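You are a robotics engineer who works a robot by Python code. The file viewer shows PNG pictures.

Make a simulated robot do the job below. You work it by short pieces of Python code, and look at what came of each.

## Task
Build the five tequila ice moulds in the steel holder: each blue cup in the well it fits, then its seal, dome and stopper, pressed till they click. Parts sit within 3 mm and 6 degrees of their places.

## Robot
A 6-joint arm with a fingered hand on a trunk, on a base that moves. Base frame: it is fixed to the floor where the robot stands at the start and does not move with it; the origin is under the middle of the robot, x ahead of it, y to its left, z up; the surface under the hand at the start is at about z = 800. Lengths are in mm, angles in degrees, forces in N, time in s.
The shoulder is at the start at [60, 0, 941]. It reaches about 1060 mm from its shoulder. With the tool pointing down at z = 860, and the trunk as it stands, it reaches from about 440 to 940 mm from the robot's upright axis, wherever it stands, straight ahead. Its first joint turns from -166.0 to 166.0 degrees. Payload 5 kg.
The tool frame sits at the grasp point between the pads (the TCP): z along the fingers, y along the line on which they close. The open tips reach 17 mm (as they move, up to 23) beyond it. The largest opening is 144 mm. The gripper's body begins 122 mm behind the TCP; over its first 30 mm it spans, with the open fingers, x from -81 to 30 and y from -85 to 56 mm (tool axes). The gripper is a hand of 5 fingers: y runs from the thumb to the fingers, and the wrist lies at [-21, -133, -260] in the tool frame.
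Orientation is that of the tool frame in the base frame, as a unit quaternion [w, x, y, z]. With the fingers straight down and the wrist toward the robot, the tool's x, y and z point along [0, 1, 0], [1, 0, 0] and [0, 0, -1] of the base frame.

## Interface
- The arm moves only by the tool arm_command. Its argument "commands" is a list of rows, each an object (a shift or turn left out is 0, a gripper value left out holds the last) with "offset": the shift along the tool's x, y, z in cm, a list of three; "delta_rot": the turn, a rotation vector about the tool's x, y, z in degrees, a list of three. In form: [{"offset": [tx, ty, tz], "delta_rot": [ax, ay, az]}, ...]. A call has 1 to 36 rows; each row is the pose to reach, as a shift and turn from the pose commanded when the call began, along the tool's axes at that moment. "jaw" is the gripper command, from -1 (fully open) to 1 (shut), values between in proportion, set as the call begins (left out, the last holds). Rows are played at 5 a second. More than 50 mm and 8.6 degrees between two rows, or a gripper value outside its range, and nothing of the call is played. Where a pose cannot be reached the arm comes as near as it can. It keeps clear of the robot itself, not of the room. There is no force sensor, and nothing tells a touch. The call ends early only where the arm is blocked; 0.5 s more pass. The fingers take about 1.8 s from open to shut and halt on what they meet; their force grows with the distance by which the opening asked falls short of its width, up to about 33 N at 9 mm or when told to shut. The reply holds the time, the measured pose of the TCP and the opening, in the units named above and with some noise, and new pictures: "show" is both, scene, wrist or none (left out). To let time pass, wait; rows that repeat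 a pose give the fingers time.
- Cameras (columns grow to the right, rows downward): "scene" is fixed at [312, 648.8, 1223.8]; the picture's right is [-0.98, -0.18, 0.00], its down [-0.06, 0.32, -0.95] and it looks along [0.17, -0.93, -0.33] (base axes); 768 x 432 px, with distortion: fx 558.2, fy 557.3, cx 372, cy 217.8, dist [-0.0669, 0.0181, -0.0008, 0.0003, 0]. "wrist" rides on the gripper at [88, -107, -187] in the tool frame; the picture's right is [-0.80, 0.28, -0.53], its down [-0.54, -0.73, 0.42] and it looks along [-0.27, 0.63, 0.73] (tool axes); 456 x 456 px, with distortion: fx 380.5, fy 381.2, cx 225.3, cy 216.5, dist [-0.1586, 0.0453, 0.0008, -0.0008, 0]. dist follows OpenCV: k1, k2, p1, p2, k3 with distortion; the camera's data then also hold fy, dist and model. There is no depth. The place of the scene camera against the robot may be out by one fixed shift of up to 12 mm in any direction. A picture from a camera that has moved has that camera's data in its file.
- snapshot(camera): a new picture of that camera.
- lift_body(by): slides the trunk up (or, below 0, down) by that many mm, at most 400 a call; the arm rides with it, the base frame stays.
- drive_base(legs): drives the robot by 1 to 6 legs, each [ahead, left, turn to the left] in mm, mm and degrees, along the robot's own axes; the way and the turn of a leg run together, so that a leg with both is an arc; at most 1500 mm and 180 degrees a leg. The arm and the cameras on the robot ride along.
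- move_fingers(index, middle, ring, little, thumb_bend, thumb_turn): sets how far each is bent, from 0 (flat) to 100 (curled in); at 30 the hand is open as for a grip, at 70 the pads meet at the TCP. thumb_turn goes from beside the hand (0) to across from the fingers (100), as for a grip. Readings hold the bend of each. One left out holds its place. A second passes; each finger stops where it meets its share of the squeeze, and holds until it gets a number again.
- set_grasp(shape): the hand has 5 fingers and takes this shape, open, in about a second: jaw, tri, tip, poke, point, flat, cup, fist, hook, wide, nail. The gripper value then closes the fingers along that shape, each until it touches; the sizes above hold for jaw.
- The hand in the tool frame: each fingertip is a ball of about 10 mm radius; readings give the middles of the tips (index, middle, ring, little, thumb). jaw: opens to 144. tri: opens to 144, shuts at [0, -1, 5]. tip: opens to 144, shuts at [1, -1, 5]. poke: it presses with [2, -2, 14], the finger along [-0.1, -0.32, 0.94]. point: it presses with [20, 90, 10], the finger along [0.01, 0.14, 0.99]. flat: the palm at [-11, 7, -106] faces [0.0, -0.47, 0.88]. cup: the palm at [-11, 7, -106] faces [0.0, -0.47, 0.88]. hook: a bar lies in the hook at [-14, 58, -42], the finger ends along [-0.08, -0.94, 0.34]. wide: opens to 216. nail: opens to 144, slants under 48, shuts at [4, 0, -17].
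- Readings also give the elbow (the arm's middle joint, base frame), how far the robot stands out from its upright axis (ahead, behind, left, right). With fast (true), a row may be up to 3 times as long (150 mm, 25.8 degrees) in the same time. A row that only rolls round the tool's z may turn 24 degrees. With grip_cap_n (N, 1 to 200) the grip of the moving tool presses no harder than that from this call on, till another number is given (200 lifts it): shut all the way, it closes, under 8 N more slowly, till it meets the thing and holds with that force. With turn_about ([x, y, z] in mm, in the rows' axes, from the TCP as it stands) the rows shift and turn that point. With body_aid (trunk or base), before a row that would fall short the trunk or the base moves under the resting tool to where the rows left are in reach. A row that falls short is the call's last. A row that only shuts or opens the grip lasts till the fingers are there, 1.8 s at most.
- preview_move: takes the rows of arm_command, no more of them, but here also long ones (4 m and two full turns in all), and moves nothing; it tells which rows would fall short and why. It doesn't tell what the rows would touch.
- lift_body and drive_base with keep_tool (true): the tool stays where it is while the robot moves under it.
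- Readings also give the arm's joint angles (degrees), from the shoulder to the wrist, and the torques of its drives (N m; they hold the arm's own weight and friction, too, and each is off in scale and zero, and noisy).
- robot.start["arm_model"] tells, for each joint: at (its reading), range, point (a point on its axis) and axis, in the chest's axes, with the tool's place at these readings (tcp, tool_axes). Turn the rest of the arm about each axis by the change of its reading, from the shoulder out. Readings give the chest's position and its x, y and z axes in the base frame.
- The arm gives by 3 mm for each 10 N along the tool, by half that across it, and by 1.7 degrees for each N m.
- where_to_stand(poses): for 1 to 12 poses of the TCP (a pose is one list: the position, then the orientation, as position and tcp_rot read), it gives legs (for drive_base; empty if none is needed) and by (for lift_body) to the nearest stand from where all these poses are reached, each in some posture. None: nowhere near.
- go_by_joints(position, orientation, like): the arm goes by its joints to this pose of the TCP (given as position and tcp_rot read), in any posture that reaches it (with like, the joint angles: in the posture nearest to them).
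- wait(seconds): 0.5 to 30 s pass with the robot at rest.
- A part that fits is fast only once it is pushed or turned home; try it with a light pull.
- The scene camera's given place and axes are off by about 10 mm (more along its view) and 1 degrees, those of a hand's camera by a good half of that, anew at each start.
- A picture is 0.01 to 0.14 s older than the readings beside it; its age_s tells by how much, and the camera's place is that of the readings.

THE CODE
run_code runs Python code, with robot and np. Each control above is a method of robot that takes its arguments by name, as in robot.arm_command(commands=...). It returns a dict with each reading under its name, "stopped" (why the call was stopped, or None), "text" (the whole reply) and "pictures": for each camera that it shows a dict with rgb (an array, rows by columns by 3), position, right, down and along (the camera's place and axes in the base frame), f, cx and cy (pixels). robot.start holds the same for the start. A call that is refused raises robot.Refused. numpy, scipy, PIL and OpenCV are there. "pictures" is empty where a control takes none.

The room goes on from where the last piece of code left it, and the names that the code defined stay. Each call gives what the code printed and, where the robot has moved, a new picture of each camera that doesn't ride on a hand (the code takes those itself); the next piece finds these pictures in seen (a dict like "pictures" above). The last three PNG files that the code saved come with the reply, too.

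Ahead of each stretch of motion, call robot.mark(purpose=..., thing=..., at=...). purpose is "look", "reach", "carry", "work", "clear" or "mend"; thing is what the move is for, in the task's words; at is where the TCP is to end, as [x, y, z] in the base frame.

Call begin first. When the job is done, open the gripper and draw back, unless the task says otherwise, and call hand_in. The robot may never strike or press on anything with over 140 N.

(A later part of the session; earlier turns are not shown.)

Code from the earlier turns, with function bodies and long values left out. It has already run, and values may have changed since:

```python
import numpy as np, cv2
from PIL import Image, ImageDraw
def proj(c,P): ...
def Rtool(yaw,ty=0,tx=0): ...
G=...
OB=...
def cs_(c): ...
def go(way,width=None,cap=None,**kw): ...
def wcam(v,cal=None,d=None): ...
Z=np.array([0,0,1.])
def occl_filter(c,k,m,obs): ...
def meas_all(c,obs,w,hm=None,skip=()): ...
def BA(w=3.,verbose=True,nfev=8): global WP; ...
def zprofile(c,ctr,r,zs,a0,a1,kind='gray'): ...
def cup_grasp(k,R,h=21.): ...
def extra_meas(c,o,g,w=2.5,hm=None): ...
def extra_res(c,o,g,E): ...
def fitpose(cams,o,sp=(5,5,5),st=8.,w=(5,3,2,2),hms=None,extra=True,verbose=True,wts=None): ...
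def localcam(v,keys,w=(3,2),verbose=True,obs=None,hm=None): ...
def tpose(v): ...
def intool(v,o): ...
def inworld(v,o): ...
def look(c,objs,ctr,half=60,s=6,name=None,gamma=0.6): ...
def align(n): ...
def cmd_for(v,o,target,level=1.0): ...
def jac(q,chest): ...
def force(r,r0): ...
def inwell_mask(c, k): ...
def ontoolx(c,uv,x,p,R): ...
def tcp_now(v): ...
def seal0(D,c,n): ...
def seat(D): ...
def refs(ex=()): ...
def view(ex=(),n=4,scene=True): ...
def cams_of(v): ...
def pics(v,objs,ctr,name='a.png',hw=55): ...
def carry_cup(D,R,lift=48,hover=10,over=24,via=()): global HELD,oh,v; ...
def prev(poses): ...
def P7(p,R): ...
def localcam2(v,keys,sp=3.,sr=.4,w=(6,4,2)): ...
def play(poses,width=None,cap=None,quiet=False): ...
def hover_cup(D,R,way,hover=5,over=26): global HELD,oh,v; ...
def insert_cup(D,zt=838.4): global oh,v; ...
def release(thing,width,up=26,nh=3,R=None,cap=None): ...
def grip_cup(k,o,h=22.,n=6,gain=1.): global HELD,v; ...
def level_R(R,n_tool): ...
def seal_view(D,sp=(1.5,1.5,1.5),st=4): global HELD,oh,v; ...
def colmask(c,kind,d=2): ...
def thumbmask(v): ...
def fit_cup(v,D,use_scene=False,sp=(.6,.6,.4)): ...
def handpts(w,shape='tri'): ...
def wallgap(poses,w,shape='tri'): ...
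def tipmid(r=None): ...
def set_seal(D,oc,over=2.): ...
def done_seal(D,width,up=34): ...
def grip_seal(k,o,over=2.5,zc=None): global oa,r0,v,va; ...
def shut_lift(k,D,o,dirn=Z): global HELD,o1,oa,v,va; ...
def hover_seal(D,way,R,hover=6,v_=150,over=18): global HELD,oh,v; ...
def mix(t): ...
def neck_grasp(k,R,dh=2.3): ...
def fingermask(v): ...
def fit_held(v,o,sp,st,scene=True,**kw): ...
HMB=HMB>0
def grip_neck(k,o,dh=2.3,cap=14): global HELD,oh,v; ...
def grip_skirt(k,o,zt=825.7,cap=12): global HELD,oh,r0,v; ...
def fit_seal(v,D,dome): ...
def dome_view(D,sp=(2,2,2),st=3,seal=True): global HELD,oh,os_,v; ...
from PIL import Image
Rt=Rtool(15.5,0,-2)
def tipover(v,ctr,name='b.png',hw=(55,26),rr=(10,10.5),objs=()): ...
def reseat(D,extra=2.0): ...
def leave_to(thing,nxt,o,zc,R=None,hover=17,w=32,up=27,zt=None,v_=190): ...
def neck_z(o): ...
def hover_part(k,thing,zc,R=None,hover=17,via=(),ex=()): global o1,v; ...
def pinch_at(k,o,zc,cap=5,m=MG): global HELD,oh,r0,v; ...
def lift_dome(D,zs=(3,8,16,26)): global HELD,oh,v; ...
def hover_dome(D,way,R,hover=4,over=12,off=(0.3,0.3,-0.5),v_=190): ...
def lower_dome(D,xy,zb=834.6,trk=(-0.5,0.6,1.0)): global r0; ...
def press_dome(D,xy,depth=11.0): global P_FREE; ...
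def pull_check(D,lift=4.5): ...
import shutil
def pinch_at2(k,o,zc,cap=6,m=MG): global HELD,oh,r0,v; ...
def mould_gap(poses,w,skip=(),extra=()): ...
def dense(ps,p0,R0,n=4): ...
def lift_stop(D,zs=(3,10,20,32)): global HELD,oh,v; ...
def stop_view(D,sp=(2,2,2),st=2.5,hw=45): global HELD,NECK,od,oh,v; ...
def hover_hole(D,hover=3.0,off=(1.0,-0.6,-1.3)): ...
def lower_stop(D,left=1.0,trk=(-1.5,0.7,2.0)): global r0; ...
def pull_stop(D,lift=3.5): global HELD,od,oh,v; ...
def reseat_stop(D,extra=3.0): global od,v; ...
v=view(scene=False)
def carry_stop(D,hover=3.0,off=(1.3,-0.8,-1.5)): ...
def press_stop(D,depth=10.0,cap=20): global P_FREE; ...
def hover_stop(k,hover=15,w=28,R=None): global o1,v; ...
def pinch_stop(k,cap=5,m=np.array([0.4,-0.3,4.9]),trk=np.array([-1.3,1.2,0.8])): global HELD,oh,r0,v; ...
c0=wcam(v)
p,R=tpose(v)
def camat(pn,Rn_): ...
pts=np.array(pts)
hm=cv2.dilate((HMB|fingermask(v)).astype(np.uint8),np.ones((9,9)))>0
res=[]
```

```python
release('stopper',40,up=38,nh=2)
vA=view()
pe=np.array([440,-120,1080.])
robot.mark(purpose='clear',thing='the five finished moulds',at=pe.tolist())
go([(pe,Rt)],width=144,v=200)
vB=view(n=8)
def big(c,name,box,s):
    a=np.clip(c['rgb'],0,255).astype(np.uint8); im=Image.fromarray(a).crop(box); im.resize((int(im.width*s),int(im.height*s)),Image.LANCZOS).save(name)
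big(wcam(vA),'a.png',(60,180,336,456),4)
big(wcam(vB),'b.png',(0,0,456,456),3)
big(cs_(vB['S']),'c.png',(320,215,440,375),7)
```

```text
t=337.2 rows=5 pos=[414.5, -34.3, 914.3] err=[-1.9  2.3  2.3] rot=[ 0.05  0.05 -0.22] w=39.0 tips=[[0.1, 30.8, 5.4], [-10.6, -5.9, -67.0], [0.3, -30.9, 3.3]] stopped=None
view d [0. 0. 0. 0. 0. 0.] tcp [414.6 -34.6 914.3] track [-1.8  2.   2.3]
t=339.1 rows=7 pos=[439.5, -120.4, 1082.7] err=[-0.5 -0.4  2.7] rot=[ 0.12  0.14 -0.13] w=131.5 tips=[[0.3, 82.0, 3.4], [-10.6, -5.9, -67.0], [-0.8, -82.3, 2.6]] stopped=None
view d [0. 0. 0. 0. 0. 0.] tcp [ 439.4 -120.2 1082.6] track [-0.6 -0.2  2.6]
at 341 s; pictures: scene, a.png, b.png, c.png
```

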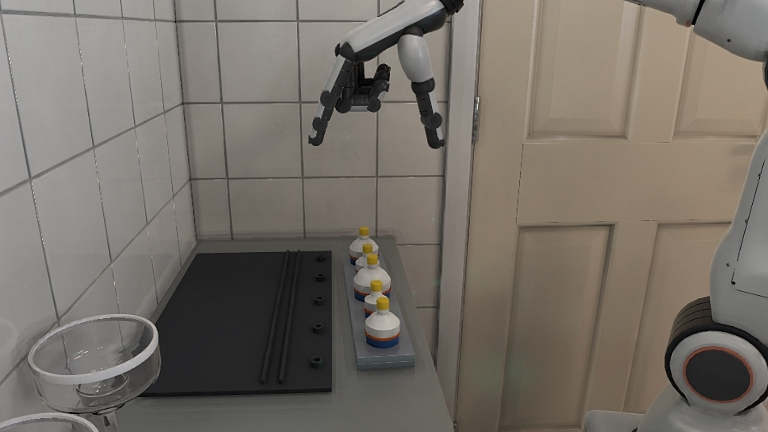

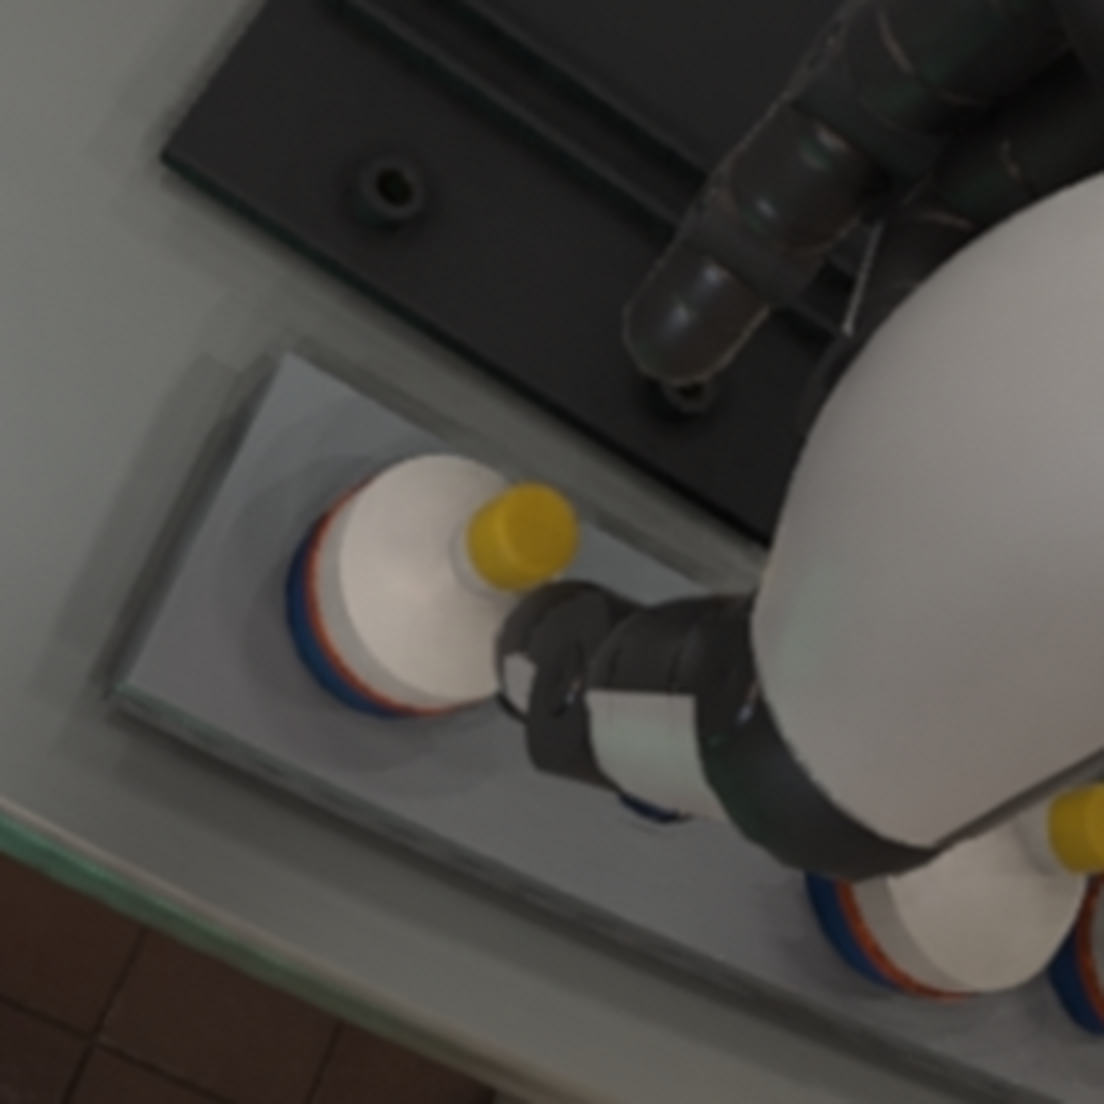

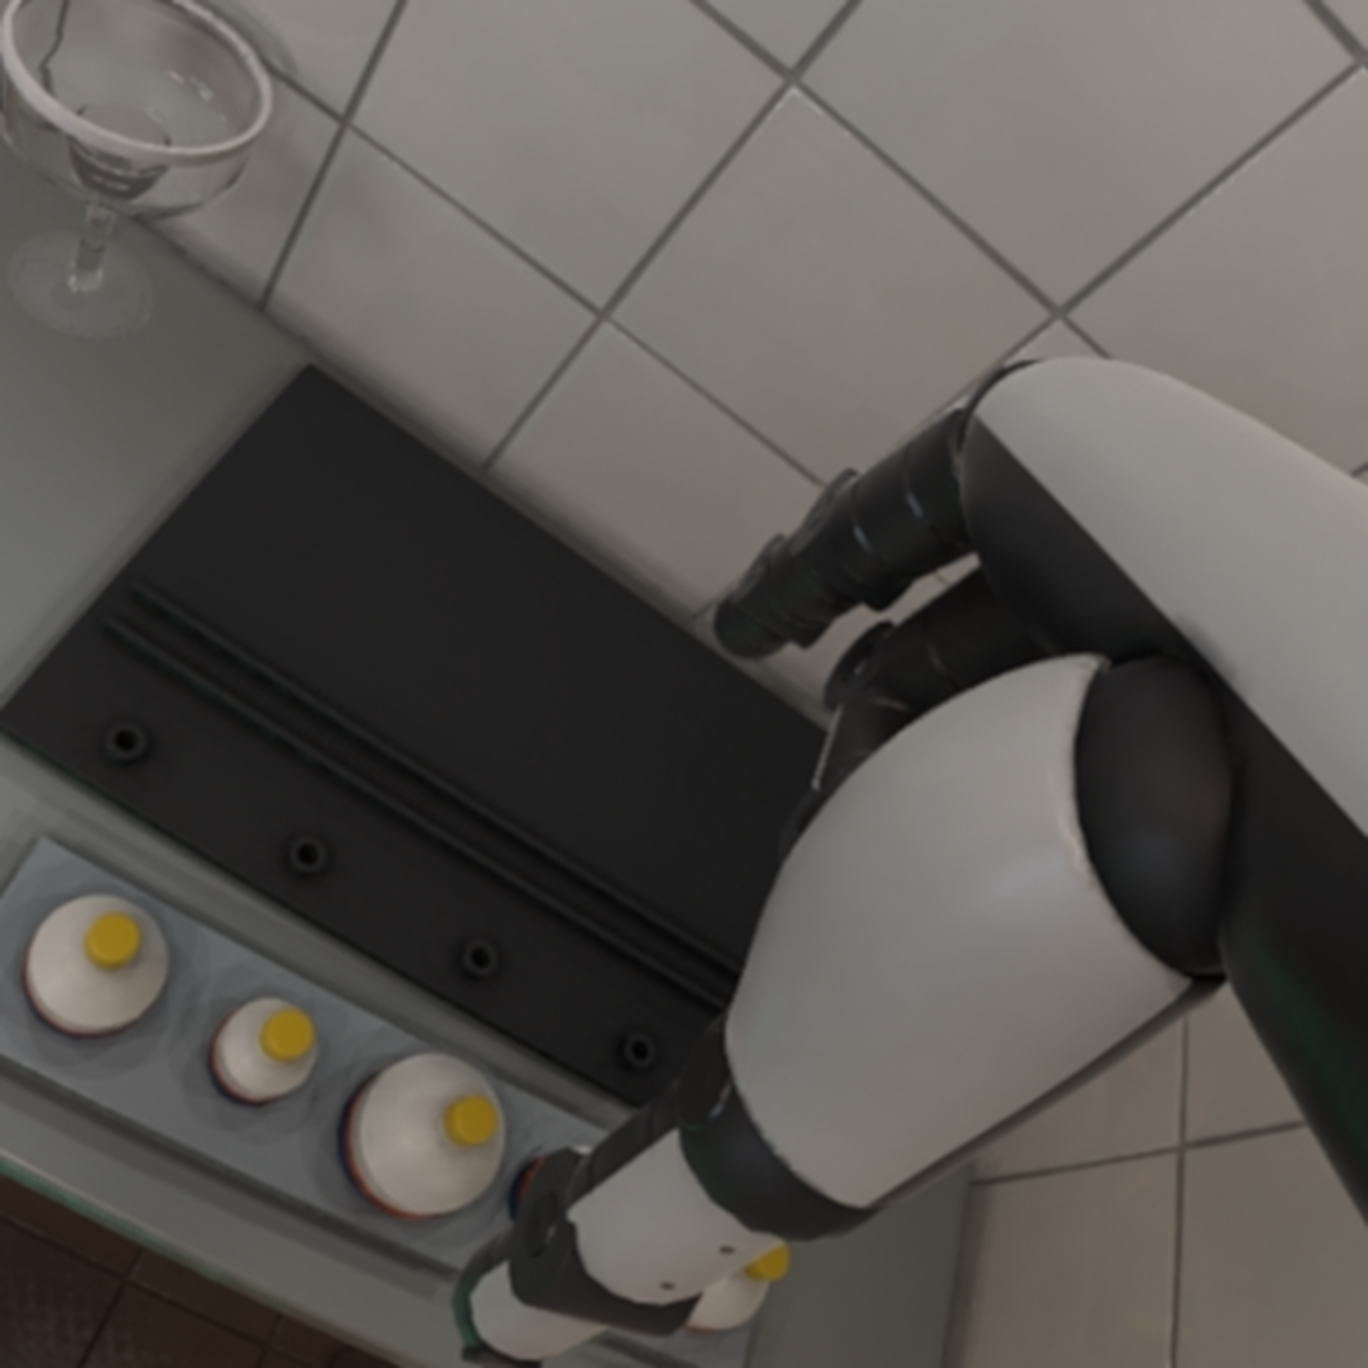

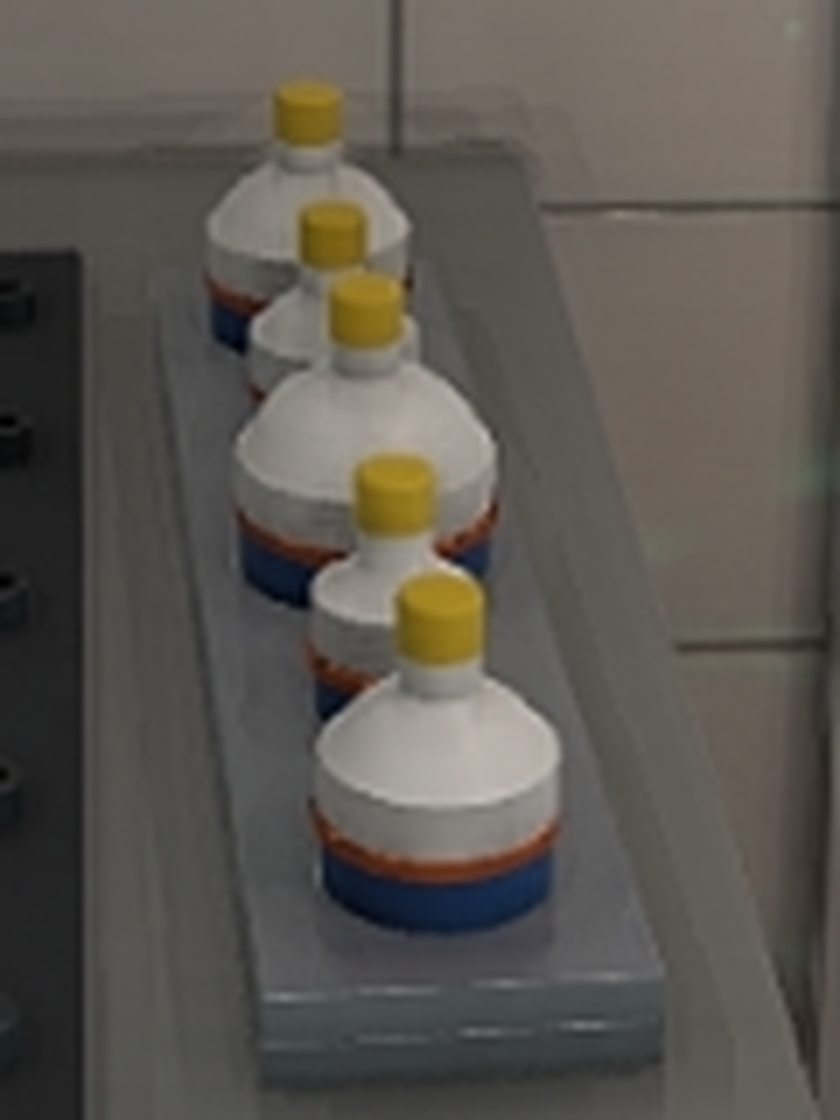

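```python
ims=[]
for D in (44,32,56,38,50):
    w=OB['w%d'%D]['p']; cams=cams_of(vB)
    if D in (38,50): cams=cams[1:]
    hm=[None]*len(cams)
    d=fitpose(cams,dict(OB['d%d'%D],p=np.r_[w[:2],834.1],n=Z.copy()),sp=(1.5,1.5 if len(cams)>1 else .7,1.5),st=2,hms=hm)
    s=fitpose(cams,dict(OB['p1'],p=np.r_[w[:2],834.1+D/2+G['dome_h']-G['st_bot']],n=Z.copy()),sp=(2,2 if len(cams)>1 else .7,2),st=3,hms=hm)
    print(D,'dome off',(d['p']-np.r_[w[:2],834.1]).round(1),'stopper head off',(s['p']+14*s['n']-np.r_[w[:2],834.1+D/2+G['dome_h']-G['st_bot']+14]).round(1))
# top-face circle of the 44 stopper, level, in the close wrist picture
c=wcam(vA); d=fitpose([('W',c)],dict(OB['d44']),sp=(2,2,.4),st=.3,hms=[fingermask(vA)|HMB]); a=np.linspace(0,6.28,40)
def ring(z,r): return proj(c,d['p']+np.c_[r*np.cos(a),r*np.sin(a),0*a+z])
H=22+G['dome_h']; im=Image.fromarray((255*(np.clip(c['rgb'],0,255)/255)**.6).astype(np.uint8)).crop((160,285,220,345)).resize((720,720),Image.BICUBIC); dr=ImageDraw.Draw(im)
for z,col in ((H,(255,0,0)),(H+11.1,(0,0,255))):
    for q in ring(z,8.2): x,y=(q[0]-160+.5)*12,(q[1]-285+.5)*12; dr.ellipse([x-2,y-2,x+2,y+2],fill=col)
im.save('a.png')
s0=robot.start['pictures']['scene']['rgb'].astype(float); s1=cs_(vB['S'])['rgb']
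Image.fromarray(np.concatenate([s0[290:432,0:200],s1[290:432,0:200]],1).clip(0,255).astype(np.uint8)).resize((1200,426)).save('b.png')
```

```text
dome 44 p [414.39 -34.63 834.59] tilt [-0.6 -0.4] sd [0.17 0.19 0.36 1.31 1.16] n [87, 54] med px 0.1
stop 16 p [414.95 -34.8  859.84] tilt [-3.4 -0.5] sd [0.61 0.6  0.46 2.11 2.  ] n [35, 28] med px 0.16
44 dome off [0.3 0.2 0.5] stopper head off [ 0.  -0.1  0.9]
dome 32 p [434.34 -99.45 834.21] tilt [-0.5  0.7] sd [0.27 0.23 0.65 1.65 1.47] n [50, 23] med px 0.17
stop 16 p [435.06 -99.98 853.7 ] tilt [-3.5  1.8] sd [0.6  0.54 0.53 2.15 1.89] n [33, 26] med px 0.16
32 dome off [0.6 1.5 0.1] stopper head off [0.5 1.4 0.7]
dome 56 p [ 452.93 -167.21  834.67] tilt [ 0.6 -0.7] sd [0.24 0.19 0.5  1.06 1.05] n [89, 46] med px 0.17
stop 16 p [ 453.34 -167.86  865.72] tilt [-2.6  1.3] sd [0.68 0.65 0.66 2.39 2.23] n [34, 21] med px 0.32
56 dome off [-0.3 -0.1  0.6] stopper head off [-0.6 -0.5  0.8]
dome 38 p [ 472.32 -233.58  834.29] tilt [-0. -0.] sd [0.61 0.69 0.95 1.84 1.98] n [16] med px 0.07
stop 16 p [ 472.79 -233.58  856.45] tilt [ 0.  -0.3] sd [0.87 0.69 0.73 2.77 2.84] n [20] med px 0.1
38 dome off [-0.5 -0.   0.2] stopper head off [ 0.  -0.1  0.5]
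dome 50 p [ 491.97 -299.38  834.99] tilt [-0.1 -0.1] sd [0.57 0.69 0.69 1.75 1.72] n [31] med px 0.14
stop 16 p [ 491.85 -299.32  862.75] tilt [-0.3 -0. ] sd [0.9  0.69 0.72 2.76 2.78] n [21] med px 0.09
50 dome off [-0.4 -0.1  0.9] stopper head off [-0.6 -0.1  0.8]
dome 44 p [414.54 -34.75 834.89] tilt [-0.   0.2] sd [0.19 0.11 0.37 0.29 0.3 ] n [75] med px 0.19
at 341 s; pictures: a.png, b.png
```

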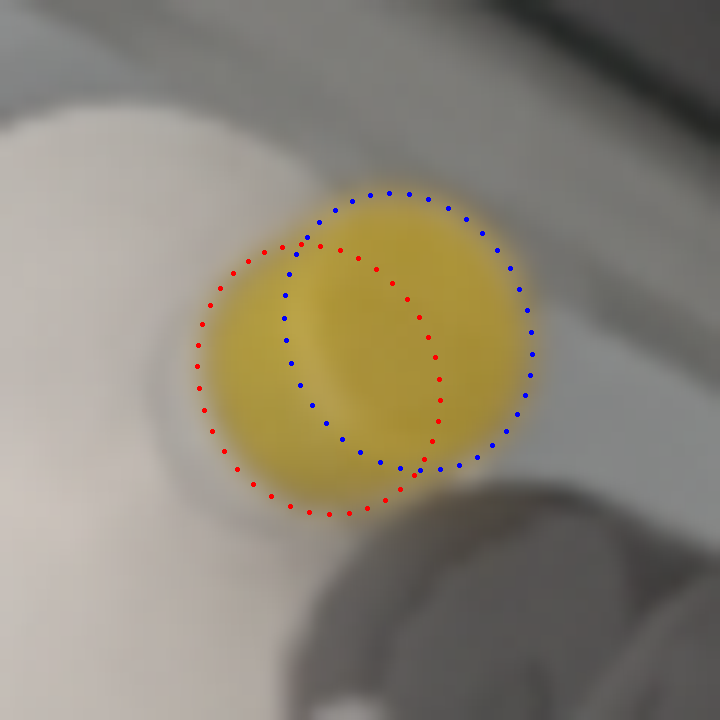

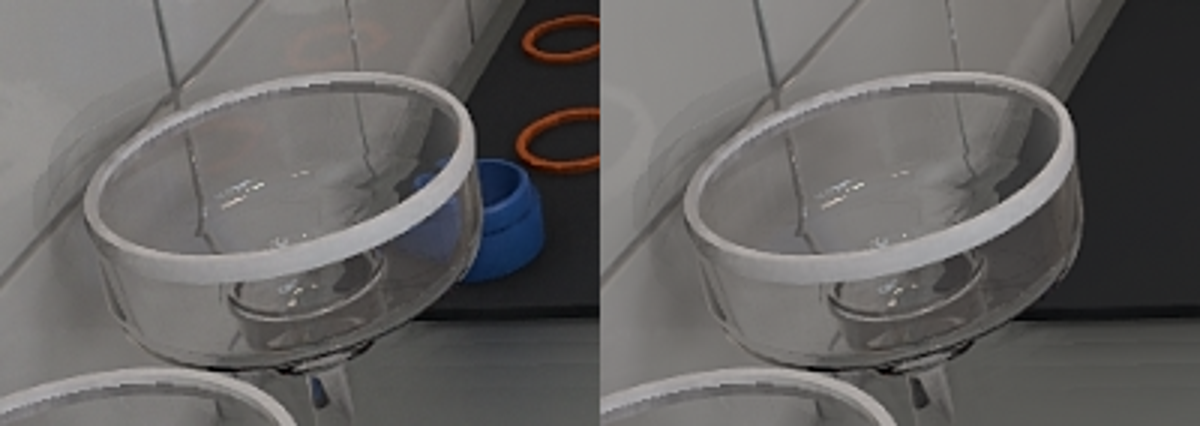

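Request:
hand_in()

```text
Handed in.
```

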